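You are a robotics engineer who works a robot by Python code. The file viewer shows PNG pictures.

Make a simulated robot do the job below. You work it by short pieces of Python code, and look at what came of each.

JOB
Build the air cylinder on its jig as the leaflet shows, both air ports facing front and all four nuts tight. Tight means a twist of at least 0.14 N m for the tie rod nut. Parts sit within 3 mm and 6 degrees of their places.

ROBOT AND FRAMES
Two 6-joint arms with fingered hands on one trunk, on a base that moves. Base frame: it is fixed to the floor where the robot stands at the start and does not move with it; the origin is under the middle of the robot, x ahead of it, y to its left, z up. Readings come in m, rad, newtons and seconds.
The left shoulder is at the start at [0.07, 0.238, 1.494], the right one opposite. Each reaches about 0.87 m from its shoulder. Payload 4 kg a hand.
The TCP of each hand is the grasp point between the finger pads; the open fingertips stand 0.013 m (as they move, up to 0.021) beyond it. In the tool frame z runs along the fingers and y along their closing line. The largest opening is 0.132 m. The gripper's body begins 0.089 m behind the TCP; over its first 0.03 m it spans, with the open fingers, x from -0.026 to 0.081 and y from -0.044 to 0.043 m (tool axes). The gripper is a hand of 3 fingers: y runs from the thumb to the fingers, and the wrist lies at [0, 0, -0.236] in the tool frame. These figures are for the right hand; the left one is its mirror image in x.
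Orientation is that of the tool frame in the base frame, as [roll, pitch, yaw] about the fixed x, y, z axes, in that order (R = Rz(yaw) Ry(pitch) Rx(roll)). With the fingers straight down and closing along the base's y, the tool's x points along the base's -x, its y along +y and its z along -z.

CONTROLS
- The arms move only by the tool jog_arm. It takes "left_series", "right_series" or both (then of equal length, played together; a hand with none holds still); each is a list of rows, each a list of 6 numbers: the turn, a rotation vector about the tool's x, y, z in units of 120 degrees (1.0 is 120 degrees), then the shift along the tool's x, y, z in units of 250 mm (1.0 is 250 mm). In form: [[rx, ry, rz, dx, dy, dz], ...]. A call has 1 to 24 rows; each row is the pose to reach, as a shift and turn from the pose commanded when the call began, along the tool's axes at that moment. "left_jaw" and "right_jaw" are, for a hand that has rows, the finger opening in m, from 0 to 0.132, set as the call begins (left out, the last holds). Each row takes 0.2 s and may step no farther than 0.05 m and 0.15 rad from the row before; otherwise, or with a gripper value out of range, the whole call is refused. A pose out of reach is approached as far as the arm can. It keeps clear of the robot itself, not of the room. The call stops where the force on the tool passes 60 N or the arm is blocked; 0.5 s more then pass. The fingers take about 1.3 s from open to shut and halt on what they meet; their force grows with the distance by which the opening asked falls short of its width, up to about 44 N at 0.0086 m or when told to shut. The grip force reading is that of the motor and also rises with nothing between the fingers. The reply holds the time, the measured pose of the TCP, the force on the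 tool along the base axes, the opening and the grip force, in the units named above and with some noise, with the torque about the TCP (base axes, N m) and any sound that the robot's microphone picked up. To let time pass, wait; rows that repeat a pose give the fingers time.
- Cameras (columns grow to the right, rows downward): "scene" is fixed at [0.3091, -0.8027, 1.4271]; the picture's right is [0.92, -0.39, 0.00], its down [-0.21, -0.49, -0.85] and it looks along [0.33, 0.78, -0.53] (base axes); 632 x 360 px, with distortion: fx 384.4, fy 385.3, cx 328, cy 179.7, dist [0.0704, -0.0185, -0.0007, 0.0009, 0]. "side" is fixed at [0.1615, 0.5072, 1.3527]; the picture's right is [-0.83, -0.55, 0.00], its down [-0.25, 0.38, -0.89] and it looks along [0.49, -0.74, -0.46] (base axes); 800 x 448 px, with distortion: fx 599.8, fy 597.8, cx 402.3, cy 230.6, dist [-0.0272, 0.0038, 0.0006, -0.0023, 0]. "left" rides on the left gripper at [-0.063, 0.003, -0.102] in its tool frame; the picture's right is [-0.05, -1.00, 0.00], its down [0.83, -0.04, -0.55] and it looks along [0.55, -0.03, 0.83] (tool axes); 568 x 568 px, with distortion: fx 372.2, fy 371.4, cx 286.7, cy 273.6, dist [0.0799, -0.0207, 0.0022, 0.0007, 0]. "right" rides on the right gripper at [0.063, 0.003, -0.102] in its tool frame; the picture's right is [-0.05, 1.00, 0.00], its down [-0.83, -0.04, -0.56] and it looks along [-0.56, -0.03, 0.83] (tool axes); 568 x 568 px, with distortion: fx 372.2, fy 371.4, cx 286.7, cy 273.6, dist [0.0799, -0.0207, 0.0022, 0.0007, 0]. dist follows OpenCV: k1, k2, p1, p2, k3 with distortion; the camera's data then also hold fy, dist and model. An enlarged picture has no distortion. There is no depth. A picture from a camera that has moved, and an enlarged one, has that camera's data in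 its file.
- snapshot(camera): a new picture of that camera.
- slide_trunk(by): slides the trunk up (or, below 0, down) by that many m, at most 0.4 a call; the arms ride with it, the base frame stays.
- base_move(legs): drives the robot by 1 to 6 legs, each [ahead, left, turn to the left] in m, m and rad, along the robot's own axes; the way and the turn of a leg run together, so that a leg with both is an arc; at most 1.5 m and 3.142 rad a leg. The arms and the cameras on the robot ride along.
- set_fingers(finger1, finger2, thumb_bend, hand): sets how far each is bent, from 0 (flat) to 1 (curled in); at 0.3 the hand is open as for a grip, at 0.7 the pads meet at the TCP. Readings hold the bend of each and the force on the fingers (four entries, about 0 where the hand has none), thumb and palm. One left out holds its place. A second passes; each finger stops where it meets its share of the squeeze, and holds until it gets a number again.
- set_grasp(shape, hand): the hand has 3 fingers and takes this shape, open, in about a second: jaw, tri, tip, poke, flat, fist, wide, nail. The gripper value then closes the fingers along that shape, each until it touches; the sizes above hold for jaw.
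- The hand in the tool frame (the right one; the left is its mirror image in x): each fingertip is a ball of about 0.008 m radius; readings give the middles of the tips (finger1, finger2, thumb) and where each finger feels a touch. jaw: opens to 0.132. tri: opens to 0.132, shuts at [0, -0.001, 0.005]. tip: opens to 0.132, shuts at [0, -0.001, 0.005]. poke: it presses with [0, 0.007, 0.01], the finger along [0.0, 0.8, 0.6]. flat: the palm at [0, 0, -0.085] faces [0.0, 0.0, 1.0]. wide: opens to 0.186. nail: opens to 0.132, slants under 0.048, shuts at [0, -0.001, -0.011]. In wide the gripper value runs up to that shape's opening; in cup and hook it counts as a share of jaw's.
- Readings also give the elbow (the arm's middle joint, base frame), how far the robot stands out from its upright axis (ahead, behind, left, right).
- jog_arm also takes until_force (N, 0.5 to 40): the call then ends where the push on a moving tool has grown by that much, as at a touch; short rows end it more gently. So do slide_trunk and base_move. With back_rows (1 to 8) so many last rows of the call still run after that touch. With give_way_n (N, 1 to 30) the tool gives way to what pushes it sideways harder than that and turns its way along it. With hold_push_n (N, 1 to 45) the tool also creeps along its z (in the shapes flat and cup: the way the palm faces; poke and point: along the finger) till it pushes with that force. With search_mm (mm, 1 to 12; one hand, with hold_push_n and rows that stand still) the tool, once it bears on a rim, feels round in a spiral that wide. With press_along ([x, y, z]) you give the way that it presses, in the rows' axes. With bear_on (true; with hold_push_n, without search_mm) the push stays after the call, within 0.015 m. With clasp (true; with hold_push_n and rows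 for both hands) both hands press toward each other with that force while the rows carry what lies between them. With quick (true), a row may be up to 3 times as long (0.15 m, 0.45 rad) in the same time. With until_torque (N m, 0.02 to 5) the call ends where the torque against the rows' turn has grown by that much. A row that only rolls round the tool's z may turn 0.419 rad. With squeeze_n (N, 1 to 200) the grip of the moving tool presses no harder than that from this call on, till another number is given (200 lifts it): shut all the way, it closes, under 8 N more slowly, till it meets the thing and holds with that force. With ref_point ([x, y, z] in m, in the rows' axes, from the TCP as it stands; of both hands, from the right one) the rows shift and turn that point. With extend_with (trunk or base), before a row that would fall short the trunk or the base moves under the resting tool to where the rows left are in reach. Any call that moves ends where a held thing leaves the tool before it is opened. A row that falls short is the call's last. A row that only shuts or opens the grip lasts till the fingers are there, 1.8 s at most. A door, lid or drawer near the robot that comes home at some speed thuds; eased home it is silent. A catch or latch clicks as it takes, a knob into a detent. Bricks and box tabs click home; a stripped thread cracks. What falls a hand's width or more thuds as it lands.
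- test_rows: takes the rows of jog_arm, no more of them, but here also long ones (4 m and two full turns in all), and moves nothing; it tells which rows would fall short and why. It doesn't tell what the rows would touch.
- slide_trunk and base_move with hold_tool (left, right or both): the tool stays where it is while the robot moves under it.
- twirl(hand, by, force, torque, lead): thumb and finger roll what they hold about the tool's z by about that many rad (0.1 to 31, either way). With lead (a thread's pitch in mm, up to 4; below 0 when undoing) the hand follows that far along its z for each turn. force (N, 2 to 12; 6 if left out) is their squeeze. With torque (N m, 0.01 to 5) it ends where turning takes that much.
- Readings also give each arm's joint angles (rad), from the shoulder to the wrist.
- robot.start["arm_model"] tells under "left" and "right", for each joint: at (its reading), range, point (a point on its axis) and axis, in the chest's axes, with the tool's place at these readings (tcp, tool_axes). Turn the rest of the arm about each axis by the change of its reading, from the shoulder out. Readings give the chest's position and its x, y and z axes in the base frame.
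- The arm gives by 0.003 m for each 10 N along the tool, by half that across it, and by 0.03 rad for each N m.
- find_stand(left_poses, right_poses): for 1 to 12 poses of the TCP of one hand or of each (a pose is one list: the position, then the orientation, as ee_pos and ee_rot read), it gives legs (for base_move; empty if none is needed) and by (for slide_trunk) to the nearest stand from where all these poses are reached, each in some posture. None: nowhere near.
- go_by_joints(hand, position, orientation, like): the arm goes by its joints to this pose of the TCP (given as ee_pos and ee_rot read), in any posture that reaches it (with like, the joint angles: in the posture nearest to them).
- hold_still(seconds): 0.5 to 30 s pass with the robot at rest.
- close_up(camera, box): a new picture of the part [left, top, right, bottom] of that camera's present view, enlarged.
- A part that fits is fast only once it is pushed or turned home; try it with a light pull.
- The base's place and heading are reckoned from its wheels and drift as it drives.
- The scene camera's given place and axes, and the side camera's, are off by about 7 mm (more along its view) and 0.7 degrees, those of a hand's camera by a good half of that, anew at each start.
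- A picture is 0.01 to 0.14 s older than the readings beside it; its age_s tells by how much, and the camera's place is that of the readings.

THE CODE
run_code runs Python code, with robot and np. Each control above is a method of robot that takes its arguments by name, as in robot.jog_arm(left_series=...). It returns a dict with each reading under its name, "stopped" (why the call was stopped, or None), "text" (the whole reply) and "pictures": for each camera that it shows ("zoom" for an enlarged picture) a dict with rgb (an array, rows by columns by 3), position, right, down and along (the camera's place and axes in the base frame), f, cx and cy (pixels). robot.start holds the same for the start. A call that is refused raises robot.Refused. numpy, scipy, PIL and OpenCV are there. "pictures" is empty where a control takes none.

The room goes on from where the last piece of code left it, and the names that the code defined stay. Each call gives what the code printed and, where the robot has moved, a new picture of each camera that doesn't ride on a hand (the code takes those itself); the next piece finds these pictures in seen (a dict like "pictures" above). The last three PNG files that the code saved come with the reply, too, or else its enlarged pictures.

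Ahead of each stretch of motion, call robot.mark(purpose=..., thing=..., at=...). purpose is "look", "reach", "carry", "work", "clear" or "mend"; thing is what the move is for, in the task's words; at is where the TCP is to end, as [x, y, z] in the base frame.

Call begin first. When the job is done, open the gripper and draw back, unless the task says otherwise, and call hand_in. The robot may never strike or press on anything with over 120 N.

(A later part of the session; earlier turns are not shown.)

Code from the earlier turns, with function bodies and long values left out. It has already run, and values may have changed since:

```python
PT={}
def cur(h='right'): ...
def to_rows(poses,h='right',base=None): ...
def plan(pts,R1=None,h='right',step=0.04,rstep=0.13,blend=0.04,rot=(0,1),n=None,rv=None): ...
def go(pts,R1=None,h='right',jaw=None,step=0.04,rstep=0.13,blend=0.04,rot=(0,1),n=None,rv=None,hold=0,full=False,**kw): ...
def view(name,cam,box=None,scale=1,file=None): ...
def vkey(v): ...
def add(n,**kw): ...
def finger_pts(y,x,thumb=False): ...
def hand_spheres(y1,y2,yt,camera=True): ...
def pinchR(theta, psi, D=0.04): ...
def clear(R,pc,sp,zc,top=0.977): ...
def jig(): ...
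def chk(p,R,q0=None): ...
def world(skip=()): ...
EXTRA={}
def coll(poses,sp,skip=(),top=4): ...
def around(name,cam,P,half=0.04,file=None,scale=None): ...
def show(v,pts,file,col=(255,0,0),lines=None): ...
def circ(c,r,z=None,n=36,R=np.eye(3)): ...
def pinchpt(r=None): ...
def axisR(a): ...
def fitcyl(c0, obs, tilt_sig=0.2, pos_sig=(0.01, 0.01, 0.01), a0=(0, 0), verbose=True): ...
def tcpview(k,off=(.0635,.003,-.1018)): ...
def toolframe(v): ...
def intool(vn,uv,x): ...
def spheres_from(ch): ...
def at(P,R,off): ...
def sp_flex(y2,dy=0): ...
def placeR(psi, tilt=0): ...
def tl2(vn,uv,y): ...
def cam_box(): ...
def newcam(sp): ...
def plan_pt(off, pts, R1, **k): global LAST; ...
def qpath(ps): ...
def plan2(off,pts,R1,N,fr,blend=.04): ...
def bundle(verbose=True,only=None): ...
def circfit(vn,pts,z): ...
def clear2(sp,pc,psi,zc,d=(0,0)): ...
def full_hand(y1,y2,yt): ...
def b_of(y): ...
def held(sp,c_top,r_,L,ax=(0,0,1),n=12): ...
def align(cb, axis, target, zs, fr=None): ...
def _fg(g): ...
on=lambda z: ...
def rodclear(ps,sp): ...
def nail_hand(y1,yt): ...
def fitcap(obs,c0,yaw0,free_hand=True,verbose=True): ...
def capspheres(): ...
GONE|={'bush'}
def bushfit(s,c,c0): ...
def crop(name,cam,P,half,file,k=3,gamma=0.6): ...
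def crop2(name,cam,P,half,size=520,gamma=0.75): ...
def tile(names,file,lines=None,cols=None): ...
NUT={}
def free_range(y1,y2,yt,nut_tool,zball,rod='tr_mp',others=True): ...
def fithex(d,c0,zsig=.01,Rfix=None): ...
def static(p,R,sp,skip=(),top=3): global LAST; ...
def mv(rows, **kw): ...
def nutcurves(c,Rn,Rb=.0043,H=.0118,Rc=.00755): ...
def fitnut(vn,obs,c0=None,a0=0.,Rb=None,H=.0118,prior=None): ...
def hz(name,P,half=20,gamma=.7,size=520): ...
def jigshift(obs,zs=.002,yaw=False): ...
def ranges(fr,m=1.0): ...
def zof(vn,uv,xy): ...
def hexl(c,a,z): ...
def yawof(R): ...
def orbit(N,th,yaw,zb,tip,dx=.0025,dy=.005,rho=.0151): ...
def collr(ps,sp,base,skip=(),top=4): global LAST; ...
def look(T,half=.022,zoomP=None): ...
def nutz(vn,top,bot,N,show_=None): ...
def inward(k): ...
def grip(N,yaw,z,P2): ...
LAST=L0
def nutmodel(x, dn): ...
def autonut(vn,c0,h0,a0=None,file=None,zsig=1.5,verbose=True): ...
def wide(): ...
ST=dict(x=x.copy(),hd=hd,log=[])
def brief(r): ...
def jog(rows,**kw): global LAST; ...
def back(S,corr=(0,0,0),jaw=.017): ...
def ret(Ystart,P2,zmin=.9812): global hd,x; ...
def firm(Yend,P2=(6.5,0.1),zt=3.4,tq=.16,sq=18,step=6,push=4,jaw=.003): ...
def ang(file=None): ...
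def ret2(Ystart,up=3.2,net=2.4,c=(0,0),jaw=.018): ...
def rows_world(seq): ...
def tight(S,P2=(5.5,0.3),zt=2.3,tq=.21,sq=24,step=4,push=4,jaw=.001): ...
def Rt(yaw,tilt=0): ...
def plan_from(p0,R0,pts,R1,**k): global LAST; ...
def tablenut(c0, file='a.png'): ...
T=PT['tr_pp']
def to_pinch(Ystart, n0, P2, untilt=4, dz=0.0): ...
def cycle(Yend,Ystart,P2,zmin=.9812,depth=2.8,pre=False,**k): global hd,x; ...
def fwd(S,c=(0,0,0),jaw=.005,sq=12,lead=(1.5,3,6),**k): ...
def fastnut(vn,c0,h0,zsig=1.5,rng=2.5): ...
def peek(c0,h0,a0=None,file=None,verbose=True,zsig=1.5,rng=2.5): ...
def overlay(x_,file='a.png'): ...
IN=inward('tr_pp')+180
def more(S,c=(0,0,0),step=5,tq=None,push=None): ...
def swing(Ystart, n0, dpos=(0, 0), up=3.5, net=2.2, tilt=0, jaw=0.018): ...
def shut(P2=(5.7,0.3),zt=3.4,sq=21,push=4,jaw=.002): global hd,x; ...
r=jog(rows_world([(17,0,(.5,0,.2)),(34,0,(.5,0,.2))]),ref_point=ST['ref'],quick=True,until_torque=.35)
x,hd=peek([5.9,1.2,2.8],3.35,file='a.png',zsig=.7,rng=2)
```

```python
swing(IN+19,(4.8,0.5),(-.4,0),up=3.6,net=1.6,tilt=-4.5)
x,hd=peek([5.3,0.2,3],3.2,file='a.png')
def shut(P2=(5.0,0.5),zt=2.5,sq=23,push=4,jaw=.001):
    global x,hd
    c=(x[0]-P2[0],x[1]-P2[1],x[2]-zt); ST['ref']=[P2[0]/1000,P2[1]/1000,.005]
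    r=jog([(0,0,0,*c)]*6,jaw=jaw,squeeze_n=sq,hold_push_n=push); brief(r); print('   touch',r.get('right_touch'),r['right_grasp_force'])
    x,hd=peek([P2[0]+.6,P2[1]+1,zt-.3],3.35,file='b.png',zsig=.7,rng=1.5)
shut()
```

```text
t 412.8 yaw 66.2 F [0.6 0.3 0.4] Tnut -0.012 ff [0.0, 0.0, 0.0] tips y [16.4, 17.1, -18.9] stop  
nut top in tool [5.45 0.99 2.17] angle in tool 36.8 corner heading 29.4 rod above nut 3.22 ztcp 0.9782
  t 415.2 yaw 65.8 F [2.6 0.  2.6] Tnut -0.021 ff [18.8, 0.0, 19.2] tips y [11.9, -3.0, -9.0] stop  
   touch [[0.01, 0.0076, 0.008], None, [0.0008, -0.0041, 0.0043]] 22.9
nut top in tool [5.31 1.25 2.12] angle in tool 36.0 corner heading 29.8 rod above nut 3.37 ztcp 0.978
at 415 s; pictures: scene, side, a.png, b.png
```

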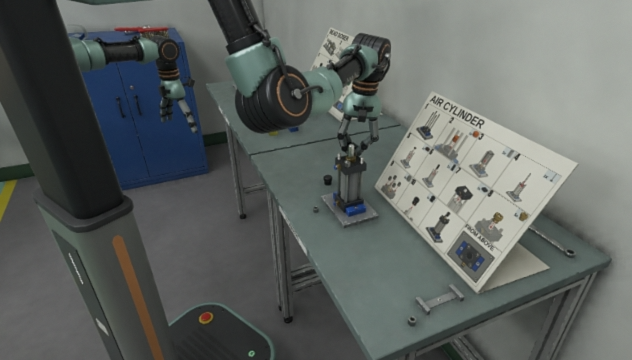

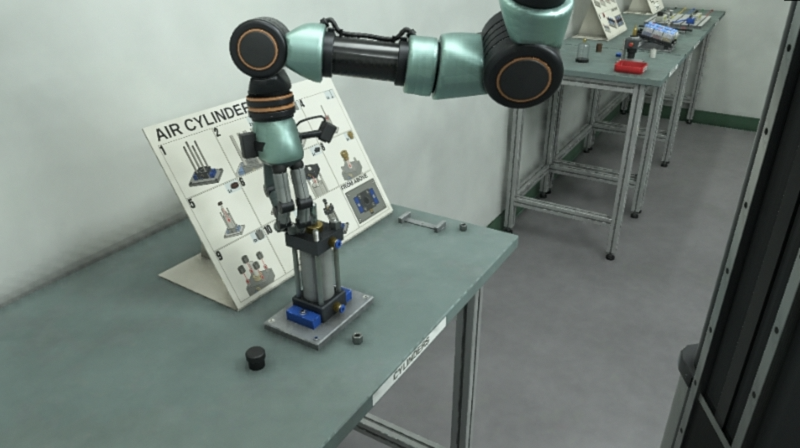

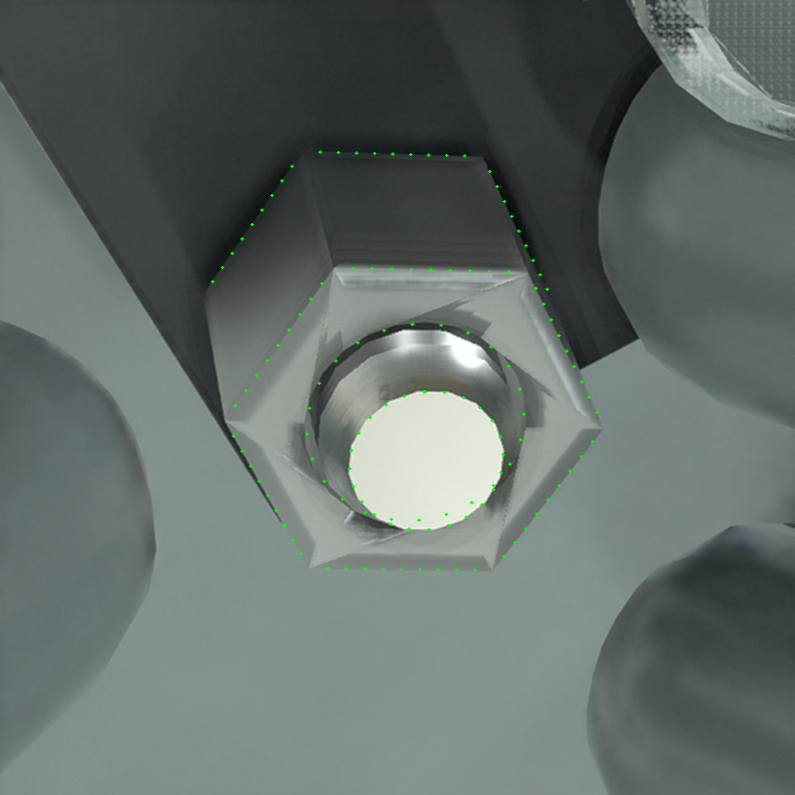

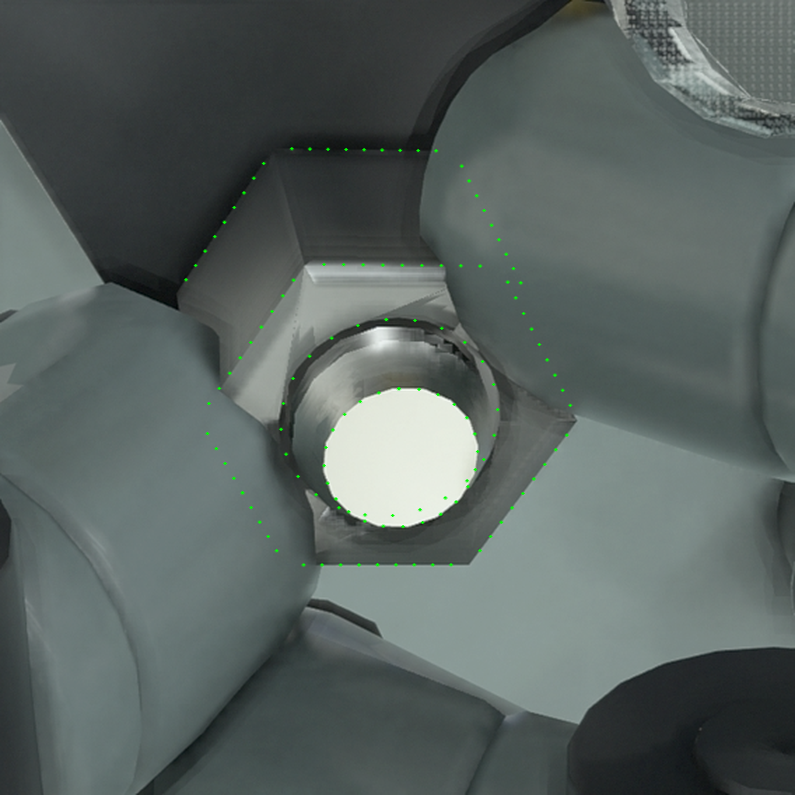

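```python
ST['ref']=[.005,.0005,.005]
r=jog(rows_world([(14,0,(0,0,0)),(28,0,(0,0,0))]),ref_point=ST['ref'],quick=True,until_torque=.38); ST['ref']=[.0055,.0012,0]; brief(r); print(r['right_ft_torque'],r.get('right_touch'))
x,hd=peek([5.9,1.2,2.3],3.35,file='a.png',zsig=.7,rng=2)
```

```text
t 416.3 yaw 41.2 F [ 2.3  0.6 -0.8] Tnut 0.137 ff [22.1, 0.0, 24.0] tips y [13.4, -3.0, -10.2] stop stopped in row 2 (right hand): the torque grew by the amount asked; th 
[0.03, -0.03, 0.14] [[0.0102, 0.0087, 0.0072], None, [0.0037, -0.0084, 0.0064]]
nut top in tool [7.36 0.61 2.82] angle in tool 12.8 corner heading 28.3 rod above nut 3.37 ztcp 0.9787
at 416 s; pictures: scene, side, a.png
```

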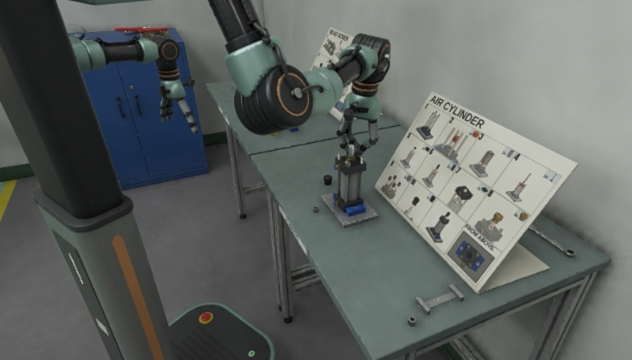

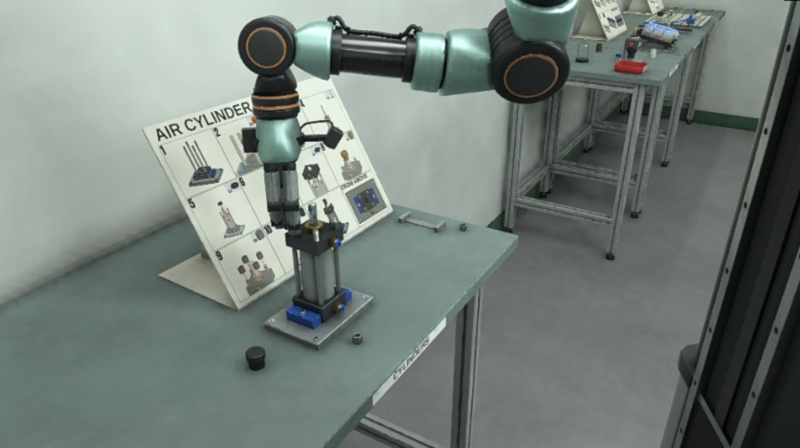

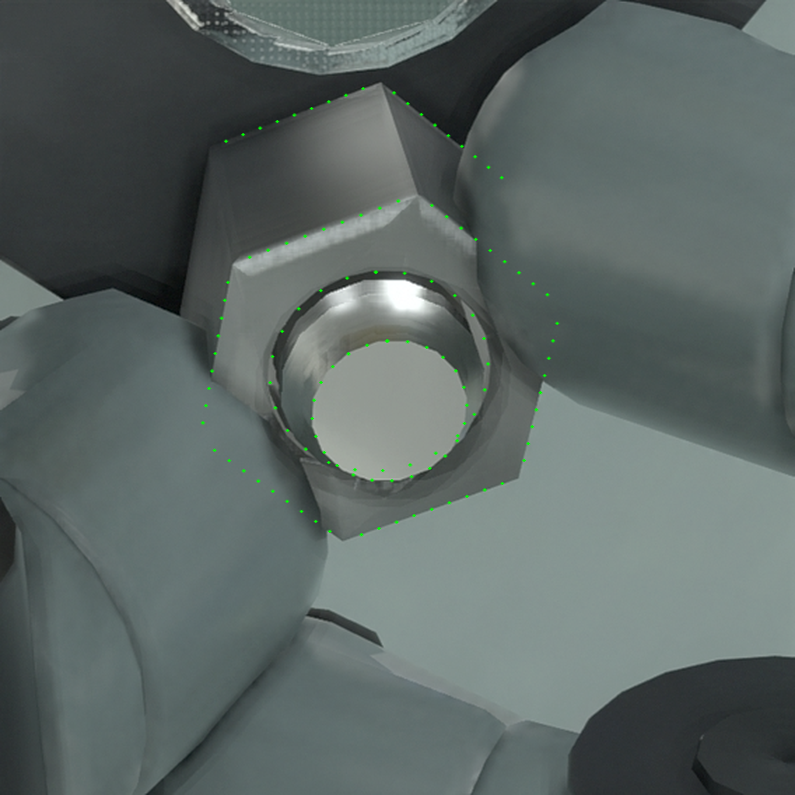

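```python
swing(IN+20,(5.6,0.6),(.6,0),up=2.5,net=0.6)
x,hd=peek([5.3,0.2,3],3.2,file='a.png')
shut(P2=(5.0,0.5),zt=2.3,sq=30,push=5,jaw=0.)
```

```text
t 418.6 yaw 66.9 F [-0.4  0.2  0.2] Tnut 0.012 ff [0.1, 0.0, 0.0] tips y [17.6, 16.1, -18.5] stop  
nut top in tool [6.43 0.36 4.12] angle in tool 38.9 corner heading 27.9 rod above nut 3.24 ztcp 0.9801
  t 420.3 yaw 66.6 F [ 3.  -1.3  5. ] Tnut -0.056 ff [25.0, 0.0, 26.0] tips y [12.5, -4.1, -9.1] stop  
   touch [[0.0106, 0.0076, 0.0083], None, [0.0005, -0.0035, 0.0028]] 29.9
nut top in tool [5.06 1.65 2.22] angle in tool 38.2 corner heading 28.4 rod above nut 3.35 ztcp 0.9781
at 420 s; pictures: scene, side, a.png, b.png
```

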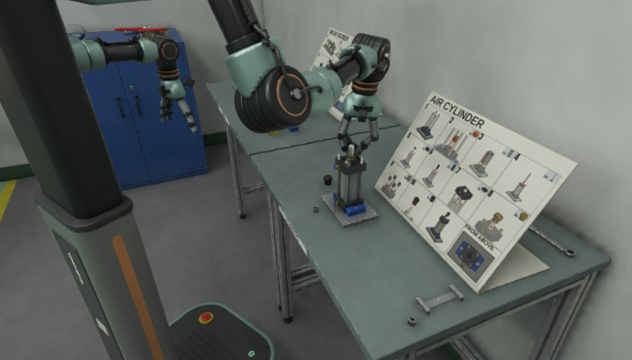

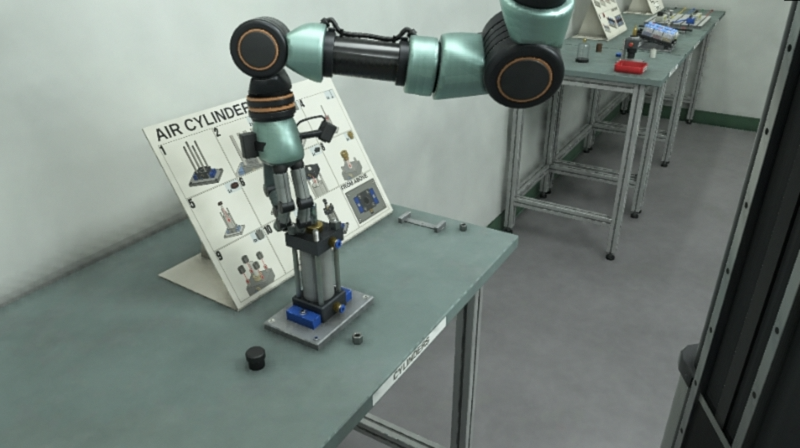

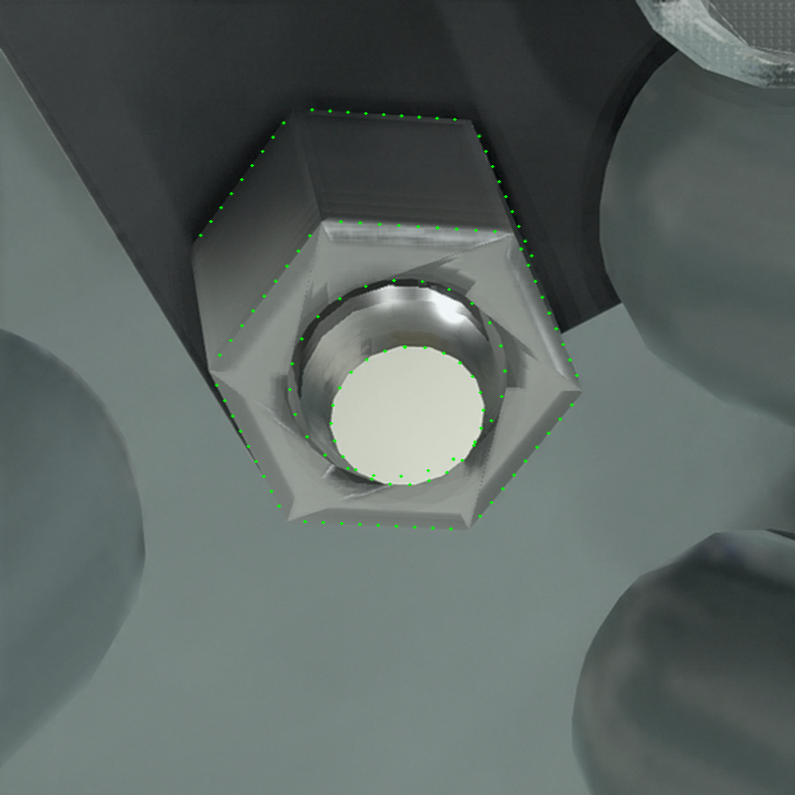

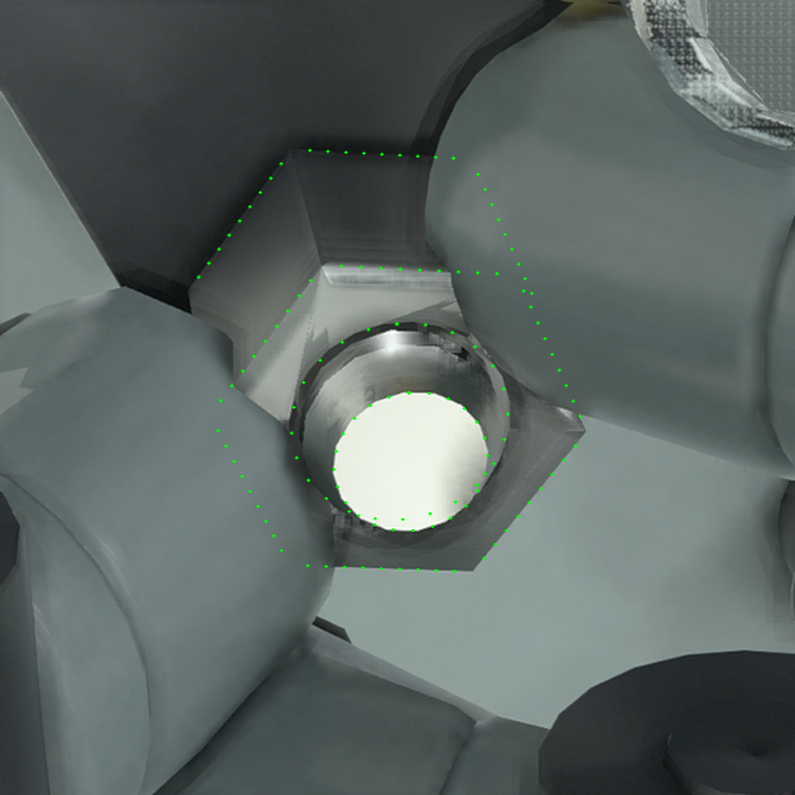

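```python
import inspect
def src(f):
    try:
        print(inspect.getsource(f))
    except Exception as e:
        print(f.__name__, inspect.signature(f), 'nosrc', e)
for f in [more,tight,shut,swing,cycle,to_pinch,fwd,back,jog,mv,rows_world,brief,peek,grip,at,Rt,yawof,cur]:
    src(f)
print(ST,T,IN,x,hd)
```

```text
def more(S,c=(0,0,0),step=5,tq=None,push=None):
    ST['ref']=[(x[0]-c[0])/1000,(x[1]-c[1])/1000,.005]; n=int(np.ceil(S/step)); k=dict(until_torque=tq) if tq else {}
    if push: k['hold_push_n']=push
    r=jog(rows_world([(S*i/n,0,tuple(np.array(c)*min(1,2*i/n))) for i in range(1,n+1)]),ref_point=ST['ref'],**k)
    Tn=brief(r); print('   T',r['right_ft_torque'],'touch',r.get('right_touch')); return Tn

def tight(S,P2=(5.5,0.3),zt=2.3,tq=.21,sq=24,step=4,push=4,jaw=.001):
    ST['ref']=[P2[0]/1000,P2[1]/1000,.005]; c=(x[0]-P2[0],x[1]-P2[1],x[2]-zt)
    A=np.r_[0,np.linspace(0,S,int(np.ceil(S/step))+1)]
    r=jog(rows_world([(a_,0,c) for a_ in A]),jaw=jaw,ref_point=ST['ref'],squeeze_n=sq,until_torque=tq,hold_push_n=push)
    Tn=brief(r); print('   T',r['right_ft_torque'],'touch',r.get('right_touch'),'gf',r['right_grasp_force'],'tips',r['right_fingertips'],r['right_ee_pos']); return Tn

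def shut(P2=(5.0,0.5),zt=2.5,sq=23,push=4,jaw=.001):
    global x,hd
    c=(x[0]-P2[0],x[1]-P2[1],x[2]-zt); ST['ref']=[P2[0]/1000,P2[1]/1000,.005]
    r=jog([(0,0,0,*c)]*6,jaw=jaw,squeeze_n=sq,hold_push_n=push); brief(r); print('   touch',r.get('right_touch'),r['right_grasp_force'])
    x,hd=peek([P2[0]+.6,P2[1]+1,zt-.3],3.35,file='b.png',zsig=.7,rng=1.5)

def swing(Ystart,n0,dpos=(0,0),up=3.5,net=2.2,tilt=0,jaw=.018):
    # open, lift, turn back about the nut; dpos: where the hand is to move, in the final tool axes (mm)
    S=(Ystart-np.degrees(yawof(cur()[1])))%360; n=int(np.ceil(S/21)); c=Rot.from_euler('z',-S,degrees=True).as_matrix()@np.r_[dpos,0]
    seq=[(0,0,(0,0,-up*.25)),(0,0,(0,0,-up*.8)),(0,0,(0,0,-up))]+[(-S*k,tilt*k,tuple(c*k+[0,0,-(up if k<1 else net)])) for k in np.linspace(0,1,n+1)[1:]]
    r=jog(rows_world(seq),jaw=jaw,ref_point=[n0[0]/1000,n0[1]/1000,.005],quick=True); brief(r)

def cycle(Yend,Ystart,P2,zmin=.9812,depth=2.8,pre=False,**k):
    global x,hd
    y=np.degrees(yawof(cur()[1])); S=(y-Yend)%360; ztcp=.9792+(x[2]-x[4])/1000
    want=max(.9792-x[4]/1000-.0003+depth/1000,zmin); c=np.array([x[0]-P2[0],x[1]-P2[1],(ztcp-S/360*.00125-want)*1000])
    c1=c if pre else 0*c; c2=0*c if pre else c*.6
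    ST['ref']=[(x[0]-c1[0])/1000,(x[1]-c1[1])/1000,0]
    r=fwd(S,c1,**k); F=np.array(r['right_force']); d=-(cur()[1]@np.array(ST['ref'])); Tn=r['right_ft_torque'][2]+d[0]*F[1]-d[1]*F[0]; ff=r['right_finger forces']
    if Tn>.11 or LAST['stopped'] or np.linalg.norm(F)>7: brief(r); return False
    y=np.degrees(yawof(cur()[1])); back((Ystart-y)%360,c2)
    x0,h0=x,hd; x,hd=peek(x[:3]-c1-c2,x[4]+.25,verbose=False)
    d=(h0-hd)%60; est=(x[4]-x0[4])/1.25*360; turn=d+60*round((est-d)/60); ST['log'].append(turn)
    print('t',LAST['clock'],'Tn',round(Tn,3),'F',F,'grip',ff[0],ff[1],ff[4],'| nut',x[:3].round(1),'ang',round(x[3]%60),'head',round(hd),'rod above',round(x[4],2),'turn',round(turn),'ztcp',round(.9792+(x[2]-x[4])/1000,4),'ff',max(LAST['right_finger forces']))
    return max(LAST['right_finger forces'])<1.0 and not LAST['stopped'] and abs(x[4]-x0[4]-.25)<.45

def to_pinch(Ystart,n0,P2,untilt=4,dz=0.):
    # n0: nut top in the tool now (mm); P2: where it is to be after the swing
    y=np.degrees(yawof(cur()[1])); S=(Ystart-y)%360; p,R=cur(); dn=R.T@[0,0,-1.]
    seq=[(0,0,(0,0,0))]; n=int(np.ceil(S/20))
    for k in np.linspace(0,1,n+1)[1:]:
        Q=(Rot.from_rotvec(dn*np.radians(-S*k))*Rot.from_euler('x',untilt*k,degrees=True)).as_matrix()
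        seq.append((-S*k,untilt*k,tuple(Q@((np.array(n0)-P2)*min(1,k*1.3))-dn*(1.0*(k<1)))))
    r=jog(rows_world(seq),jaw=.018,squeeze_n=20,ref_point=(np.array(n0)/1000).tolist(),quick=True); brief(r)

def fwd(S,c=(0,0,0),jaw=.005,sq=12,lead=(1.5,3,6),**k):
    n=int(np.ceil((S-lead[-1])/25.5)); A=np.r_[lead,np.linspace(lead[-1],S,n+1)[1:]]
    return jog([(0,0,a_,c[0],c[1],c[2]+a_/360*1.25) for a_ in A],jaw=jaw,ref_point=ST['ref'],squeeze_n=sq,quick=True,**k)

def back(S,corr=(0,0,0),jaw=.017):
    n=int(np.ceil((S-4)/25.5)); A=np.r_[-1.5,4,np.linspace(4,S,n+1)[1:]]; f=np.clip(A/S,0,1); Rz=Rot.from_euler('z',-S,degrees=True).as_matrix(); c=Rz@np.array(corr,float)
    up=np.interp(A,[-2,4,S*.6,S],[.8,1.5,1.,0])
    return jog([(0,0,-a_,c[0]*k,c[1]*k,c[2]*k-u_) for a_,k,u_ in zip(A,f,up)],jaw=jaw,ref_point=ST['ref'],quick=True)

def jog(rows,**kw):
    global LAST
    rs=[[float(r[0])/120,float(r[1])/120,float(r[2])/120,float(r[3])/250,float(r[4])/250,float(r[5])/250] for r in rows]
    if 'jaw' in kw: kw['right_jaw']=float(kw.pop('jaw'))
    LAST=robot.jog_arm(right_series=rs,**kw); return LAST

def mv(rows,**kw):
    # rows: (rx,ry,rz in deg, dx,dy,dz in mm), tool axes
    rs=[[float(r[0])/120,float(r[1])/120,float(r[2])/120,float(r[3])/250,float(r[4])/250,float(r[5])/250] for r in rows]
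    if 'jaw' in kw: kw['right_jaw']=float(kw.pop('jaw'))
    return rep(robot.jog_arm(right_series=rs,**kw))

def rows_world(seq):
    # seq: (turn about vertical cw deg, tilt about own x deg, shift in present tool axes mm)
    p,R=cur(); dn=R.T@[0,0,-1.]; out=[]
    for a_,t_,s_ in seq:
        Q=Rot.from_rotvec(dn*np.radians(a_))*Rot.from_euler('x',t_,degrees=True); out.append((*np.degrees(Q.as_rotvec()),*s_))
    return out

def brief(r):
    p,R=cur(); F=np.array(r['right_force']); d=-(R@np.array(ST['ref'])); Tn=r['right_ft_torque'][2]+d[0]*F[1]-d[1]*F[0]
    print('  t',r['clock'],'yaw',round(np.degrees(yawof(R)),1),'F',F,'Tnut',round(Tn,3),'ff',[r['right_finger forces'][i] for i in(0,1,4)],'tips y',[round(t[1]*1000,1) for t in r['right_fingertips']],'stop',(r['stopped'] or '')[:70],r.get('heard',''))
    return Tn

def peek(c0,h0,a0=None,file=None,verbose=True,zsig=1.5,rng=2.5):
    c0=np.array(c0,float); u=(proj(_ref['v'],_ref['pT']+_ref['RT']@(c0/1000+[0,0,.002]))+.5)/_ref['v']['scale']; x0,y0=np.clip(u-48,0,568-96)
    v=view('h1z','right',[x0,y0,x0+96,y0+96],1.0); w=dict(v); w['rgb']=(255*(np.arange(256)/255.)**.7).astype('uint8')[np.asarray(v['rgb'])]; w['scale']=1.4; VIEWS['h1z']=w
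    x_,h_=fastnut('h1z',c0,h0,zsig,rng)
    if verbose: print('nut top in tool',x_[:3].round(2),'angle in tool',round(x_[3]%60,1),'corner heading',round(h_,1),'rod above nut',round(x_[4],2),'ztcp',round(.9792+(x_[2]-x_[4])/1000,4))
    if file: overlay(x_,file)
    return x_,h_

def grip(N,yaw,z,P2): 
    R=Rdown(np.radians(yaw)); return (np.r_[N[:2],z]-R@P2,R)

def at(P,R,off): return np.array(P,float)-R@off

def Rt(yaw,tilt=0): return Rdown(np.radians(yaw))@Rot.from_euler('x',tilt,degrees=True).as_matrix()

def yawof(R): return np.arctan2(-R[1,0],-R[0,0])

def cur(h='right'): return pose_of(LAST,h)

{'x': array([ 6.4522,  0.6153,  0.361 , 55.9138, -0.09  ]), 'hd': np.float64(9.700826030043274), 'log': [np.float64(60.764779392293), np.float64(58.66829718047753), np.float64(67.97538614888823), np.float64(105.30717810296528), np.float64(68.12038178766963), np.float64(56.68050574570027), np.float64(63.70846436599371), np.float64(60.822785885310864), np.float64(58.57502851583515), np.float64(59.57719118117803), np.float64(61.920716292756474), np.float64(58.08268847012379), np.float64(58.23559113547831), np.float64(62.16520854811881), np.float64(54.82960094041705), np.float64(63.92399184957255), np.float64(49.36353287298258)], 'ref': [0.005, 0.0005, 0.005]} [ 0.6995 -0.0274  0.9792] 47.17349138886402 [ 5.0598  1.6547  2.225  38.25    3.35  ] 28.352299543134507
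at 420 s; pictures: none, as the robot has not moved
```

```python
print(LAST['right_ft_torque'],LAST['right_force'],LAST['right_finger forces'])
robot.mark(purpose='work',thing='tie rod nut',at=[float(v) for v in cur()[0]])
Tn=more(22,tq=.29)
x,hd=peek(x[:3],3.35,file='b.png',zsig=.7,rng=1.5)
```

```text
[0.0, 0.13, -0.04] [3.0, -1.3, 5.0] [25.0, 0.0, 0.0, 0.0, 26.0, 0.0]
  t 421.9 yaw 49.1 F [2.  1.6 0.3] Tnut 0.113 ff [28.4, 0.0, 30.9] tips y [12.5, -4.1, -9.1] stop stopped in row 5 (right hand): the torque grew by the amount asked; th 
   T [0.0, -0.01, 0.11] touch [[0.0086, 0.0089, 0.0058], None, [0.0025, -0.0054, 0.0052]]
nut top in tool [5.69 2.05 2.07] angle in tool 22.4 corner heading 26.6 rod above nut 3.41 ztcp 0.9779
at 422 s; pictures: scene, side, b.png
```

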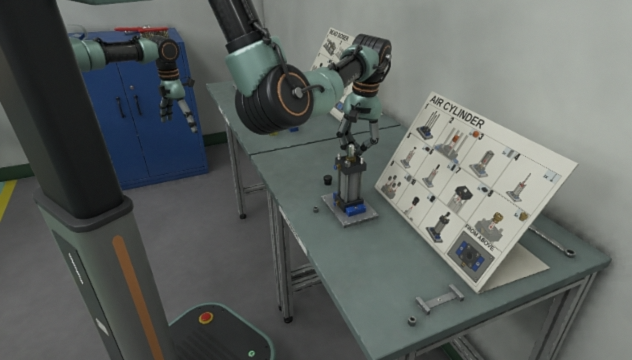

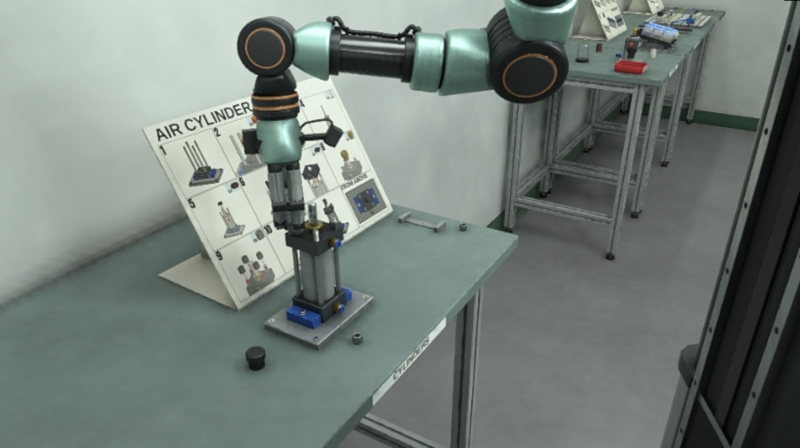

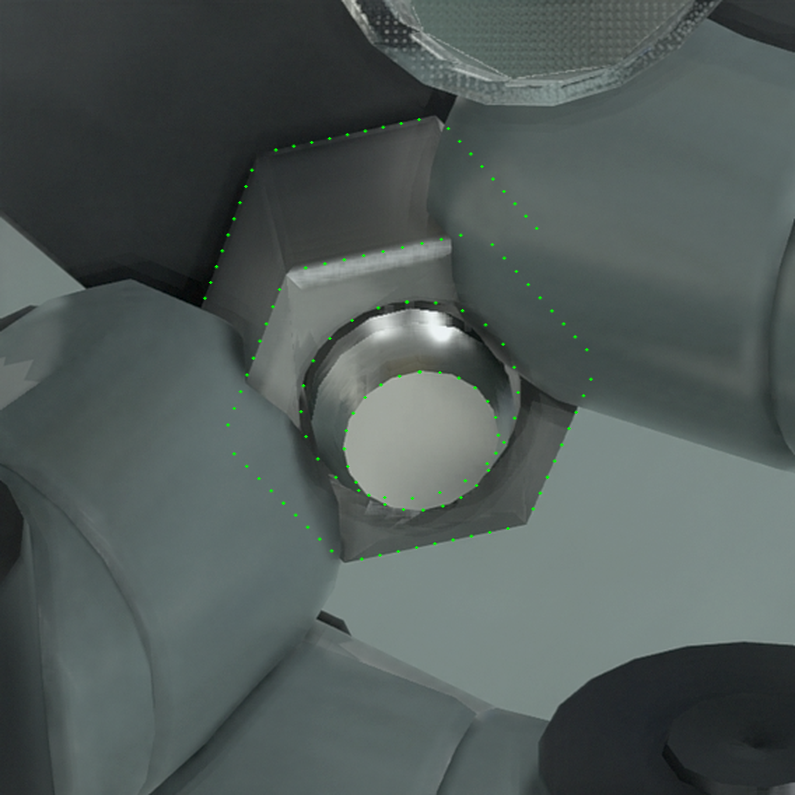

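```python
print(LAST['stopped'])
ST['ref']=[x[0]/1000,x[1]/1000,.005]
r=jog(rows_world([(3,0,(0,0,0)),(6.5,0,(0,0,0)),(6.5,0,(0,0,0)),(6.5,0,(0,0,0))]),ref_point=ST['ref'],until_torque=.16)
brief(r); print(r['text'][:900]); print(r.get('right_touch'))
x,hd=peek(x[:3],3.35,file='b.png',zsig=.7,rng=1.5)
```

```text
stopped in row 5 (right hand): the torque grew by the amount asked; the commanded pose is now the measured one
  t 422.9 yaw 46.0 F [1.8 1.1 0.1] Tnut 0.152 ff [28.4, 0.1, 31.1] tips y [12.5, -4.1, -9.1] stop stopped in row 3 (right hand): the torque grew by the amount asked; th 
clock: 422.9
left_ee_pos: [0.3163, 0.4979, 0.8996]
left_ee_rot: [3.141, -0.002, -2.609]
left_force: [-0.8, 0.5, -0.3]
left_ft_torque: [0.0, 0.01, 0.0]
left_opening: 0.1321
left_grasp_force: 0.0
left_shape: jaw
left_bend: [0.3, 0.3, 0.3]
left_finger forces: [0.0, 0.0, 0.2, 0.1, 0.0, 0.0]
left_fingertips: [[-0.012, 0.074, 0.0052], [0.0118, 0.0739, 0.0054], [-0.0001, -0.0751, 0.0041]]
left_joint angles: [-0.309, 0.272, 0.0, 1.81, 0.26, -1.494, 1.635]
left_elbow: [0.04, 0.3498, 1.1919]
right_ee_pos: [0.7063, -0.0258, 0.9772]
right_ee_rot: [3.046, 0.004, -2.339]
right_force: [1.8, 1.1, 0.1]
right_ft_torque: [0.02, -0.04, 0.15]
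right_opening: 0.0027
right_grasp_force: 29.6
right_shape: tip
right_bend: [0.67, 0.76, 0.69]
right_finger forces: [28.4, 0.1, 0.1, 0.1, 31.1, 0.0]
right_fingertips: [[0.0124, 0.0125, 0.0049], [-0.0119, -0.0041, -0.0001], [-0.0001, -0.0091, 0.003]]
right_touch: [[0.0091
[[0.0091, 0.0088, 0.0061], None, [0.0024, -0.0061, 0.0057]]
nut top in tool [6.05 2.01 2.45] angle in tool 20.5 corner heading 25.4 rod above nut 3.39 ztcp 0.9783
at 423 s; pictures: scene, side, b.png
```

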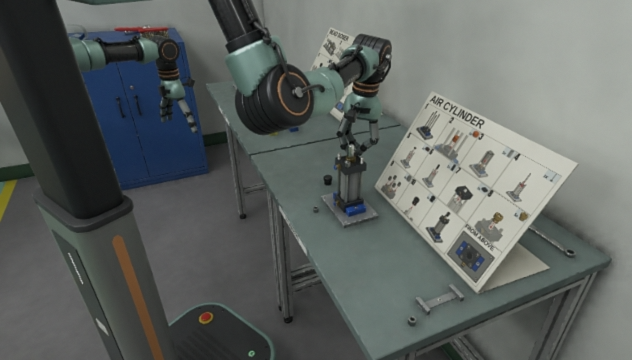

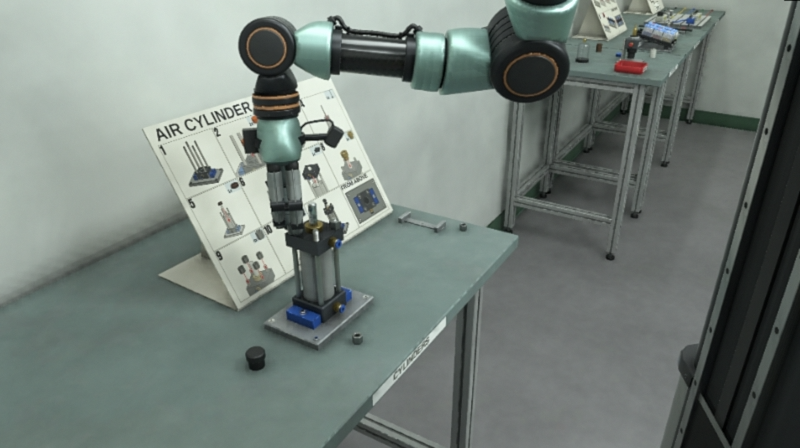

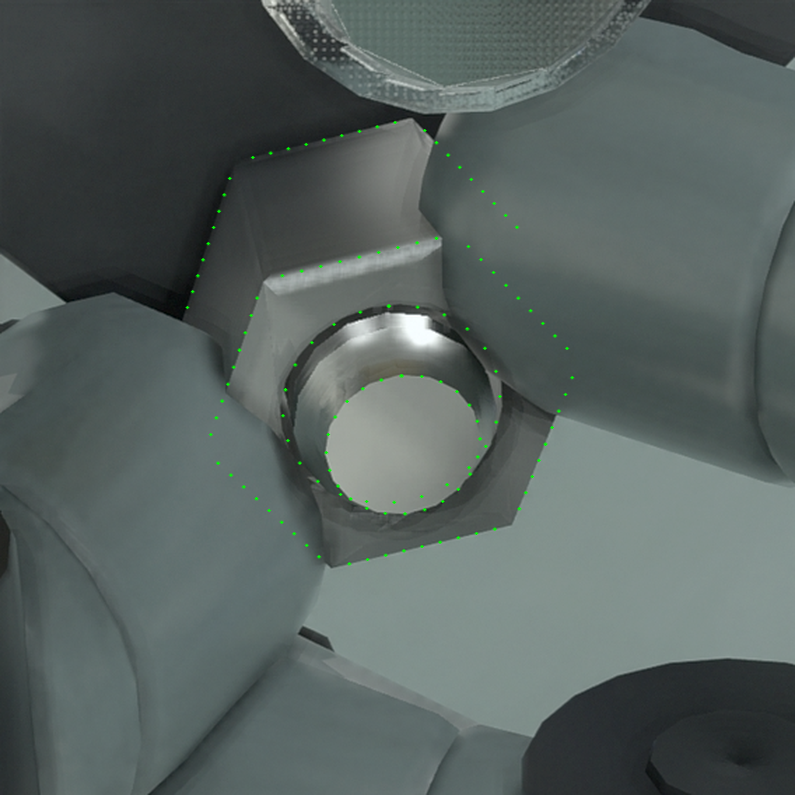

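```python
robot.mark(purpose='clear',thing='tie rod nut',at=[0.706,-0.026,1.0])
r=jog(rows_world([(-3,0,(0,0,0)),(-4,0,(0,0,-.5)),(-4,0,(0,0,-2.5)),(-4,0,(0,.5,-10)),(-4,0,(0,1.5,-22))]),jaw=.020,ref_point=ST['ref'])
brief(r); print(cur()[0])
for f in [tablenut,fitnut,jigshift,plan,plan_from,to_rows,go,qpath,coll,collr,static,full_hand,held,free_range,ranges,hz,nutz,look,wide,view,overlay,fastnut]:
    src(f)
print(GONE,list(EXTRA), NUT, PT)
```

```text
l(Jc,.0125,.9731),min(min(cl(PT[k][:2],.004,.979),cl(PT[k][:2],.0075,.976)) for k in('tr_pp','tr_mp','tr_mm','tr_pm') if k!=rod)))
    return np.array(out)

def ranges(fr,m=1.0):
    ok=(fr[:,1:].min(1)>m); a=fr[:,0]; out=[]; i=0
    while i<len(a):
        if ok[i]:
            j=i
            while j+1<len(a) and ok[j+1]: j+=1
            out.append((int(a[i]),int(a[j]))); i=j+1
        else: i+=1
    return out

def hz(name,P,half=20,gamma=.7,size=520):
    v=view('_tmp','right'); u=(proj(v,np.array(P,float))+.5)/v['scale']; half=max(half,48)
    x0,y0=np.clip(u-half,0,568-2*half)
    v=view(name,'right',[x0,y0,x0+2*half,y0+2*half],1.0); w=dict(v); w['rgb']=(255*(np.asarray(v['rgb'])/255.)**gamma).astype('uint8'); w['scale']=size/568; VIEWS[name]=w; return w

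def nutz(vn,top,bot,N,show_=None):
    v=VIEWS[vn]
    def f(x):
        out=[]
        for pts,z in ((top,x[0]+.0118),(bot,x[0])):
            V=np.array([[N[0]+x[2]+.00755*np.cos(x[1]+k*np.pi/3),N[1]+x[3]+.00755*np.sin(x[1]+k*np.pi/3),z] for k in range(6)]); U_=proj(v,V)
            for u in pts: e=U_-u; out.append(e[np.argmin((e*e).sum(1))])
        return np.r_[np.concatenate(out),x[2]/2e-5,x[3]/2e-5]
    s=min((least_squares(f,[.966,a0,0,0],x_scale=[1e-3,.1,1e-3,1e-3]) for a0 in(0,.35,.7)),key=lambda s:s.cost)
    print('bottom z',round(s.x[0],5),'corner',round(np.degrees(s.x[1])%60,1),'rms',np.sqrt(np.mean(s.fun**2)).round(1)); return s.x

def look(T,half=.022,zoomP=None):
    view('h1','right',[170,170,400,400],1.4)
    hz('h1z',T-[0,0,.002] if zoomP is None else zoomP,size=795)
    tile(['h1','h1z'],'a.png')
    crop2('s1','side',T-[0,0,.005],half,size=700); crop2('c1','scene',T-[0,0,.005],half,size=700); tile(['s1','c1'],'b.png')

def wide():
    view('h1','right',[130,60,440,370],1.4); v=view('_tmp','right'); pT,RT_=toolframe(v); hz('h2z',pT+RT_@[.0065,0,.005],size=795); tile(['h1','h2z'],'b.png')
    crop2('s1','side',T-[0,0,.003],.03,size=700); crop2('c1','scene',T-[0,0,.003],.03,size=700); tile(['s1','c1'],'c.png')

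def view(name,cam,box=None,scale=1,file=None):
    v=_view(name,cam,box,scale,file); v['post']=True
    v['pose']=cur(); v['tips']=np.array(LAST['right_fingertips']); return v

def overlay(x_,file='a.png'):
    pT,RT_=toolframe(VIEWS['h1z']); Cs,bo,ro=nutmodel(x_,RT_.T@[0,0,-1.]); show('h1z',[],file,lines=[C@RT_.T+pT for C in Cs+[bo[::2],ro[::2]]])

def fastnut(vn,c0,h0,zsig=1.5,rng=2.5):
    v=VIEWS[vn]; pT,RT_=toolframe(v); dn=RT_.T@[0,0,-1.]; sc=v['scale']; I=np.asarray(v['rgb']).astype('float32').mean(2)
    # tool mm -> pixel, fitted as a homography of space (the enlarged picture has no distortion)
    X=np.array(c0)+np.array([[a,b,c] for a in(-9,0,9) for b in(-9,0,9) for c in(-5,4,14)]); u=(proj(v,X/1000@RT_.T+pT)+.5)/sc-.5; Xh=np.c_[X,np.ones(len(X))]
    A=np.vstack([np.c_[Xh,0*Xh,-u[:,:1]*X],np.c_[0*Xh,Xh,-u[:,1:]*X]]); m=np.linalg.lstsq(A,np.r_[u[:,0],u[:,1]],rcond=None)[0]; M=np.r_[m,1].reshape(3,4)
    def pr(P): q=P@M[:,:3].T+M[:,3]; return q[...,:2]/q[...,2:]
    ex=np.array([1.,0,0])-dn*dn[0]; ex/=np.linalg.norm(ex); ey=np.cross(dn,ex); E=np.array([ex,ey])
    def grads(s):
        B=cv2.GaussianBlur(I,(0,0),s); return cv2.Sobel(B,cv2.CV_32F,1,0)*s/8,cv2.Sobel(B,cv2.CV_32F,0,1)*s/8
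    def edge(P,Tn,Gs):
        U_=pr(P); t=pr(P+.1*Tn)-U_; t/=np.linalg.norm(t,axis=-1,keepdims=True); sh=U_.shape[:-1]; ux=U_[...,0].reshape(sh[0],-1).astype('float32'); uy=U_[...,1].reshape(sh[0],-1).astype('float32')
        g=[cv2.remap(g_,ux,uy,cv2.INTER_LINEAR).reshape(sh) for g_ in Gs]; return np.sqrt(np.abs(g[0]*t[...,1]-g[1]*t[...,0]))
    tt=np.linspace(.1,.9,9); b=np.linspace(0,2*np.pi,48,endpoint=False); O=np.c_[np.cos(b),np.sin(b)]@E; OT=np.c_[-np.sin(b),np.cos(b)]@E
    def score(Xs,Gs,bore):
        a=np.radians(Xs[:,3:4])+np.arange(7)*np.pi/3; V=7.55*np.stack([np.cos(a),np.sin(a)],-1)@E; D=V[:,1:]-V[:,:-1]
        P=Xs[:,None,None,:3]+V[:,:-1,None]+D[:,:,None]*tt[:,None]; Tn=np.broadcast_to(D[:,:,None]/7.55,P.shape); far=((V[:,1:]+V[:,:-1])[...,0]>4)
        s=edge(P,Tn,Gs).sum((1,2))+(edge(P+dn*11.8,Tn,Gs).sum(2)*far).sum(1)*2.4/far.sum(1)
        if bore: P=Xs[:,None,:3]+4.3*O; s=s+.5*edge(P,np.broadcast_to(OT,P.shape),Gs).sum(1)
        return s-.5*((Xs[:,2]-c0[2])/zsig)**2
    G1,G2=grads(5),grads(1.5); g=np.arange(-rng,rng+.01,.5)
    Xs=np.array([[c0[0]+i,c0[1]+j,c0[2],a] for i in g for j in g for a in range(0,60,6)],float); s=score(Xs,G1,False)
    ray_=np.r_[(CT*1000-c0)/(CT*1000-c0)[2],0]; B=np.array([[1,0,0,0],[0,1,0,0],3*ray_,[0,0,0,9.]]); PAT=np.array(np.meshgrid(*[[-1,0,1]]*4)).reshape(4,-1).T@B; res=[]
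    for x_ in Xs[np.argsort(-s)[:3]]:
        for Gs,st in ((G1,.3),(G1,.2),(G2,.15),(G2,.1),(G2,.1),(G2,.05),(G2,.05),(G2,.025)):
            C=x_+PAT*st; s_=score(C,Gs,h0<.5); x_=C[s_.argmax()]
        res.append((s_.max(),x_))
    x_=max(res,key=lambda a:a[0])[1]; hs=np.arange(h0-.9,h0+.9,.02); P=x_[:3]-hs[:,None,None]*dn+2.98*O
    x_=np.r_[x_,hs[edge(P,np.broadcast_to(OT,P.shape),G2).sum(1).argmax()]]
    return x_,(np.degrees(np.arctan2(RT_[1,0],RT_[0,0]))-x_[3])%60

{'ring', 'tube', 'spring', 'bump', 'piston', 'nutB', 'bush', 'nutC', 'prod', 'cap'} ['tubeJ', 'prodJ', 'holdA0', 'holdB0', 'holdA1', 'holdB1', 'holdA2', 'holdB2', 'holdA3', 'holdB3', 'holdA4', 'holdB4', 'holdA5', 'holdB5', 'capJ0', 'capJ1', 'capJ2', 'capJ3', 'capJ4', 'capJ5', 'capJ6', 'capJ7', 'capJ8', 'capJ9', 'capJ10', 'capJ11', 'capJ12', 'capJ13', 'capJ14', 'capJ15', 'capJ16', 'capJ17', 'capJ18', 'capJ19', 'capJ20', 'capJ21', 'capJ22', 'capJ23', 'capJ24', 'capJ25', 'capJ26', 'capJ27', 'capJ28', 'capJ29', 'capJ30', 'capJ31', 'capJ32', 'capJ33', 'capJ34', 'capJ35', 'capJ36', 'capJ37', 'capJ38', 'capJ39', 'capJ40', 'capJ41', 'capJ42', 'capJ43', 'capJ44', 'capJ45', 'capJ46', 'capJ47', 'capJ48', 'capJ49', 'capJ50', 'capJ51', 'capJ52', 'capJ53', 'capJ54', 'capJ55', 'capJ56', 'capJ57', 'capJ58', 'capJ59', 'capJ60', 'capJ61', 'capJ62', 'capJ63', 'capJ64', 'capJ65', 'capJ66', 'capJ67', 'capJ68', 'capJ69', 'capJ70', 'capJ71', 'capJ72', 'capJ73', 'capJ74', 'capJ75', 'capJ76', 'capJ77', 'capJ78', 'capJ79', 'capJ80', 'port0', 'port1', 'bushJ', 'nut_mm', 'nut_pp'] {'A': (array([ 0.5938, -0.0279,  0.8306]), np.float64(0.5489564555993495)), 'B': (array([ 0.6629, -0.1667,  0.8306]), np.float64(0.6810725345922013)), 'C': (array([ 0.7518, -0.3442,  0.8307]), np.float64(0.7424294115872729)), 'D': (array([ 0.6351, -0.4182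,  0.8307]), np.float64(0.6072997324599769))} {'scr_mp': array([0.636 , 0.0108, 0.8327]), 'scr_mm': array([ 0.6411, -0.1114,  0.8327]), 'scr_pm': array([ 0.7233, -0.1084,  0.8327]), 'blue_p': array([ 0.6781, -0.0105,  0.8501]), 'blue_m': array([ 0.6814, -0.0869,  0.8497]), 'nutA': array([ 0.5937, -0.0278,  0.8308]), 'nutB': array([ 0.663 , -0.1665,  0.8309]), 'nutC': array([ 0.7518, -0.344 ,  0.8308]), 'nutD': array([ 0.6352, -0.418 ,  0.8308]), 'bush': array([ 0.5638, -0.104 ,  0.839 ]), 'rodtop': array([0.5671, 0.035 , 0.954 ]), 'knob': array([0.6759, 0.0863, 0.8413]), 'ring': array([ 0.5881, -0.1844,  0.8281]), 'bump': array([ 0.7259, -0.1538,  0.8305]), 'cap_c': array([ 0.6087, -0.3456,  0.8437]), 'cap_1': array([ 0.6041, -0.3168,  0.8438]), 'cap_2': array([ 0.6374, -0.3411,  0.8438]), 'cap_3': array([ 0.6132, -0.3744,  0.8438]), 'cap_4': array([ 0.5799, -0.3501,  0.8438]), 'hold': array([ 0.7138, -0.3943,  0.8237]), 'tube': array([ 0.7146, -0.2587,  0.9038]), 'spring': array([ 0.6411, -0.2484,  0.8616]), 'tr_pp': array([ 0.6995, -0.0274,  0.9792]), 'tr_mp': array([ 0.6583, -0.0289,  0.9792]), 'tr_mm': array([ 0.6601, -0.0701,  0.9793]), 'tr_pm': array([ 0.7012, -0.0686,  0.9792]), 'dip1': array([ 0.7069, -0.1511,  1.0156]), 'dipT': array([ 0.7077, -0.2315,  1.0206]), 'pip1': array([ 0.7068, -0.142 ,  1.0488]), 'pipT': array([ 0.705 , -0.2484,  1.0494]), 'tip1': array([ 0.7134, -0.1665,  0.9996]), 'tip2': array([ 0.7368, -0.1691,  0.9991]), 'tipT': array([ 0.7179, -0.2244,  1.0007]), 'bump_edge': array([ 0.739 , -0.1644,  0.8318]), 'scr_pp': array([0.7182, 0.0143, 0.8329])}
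at 424 s; pictures: scene, side
```

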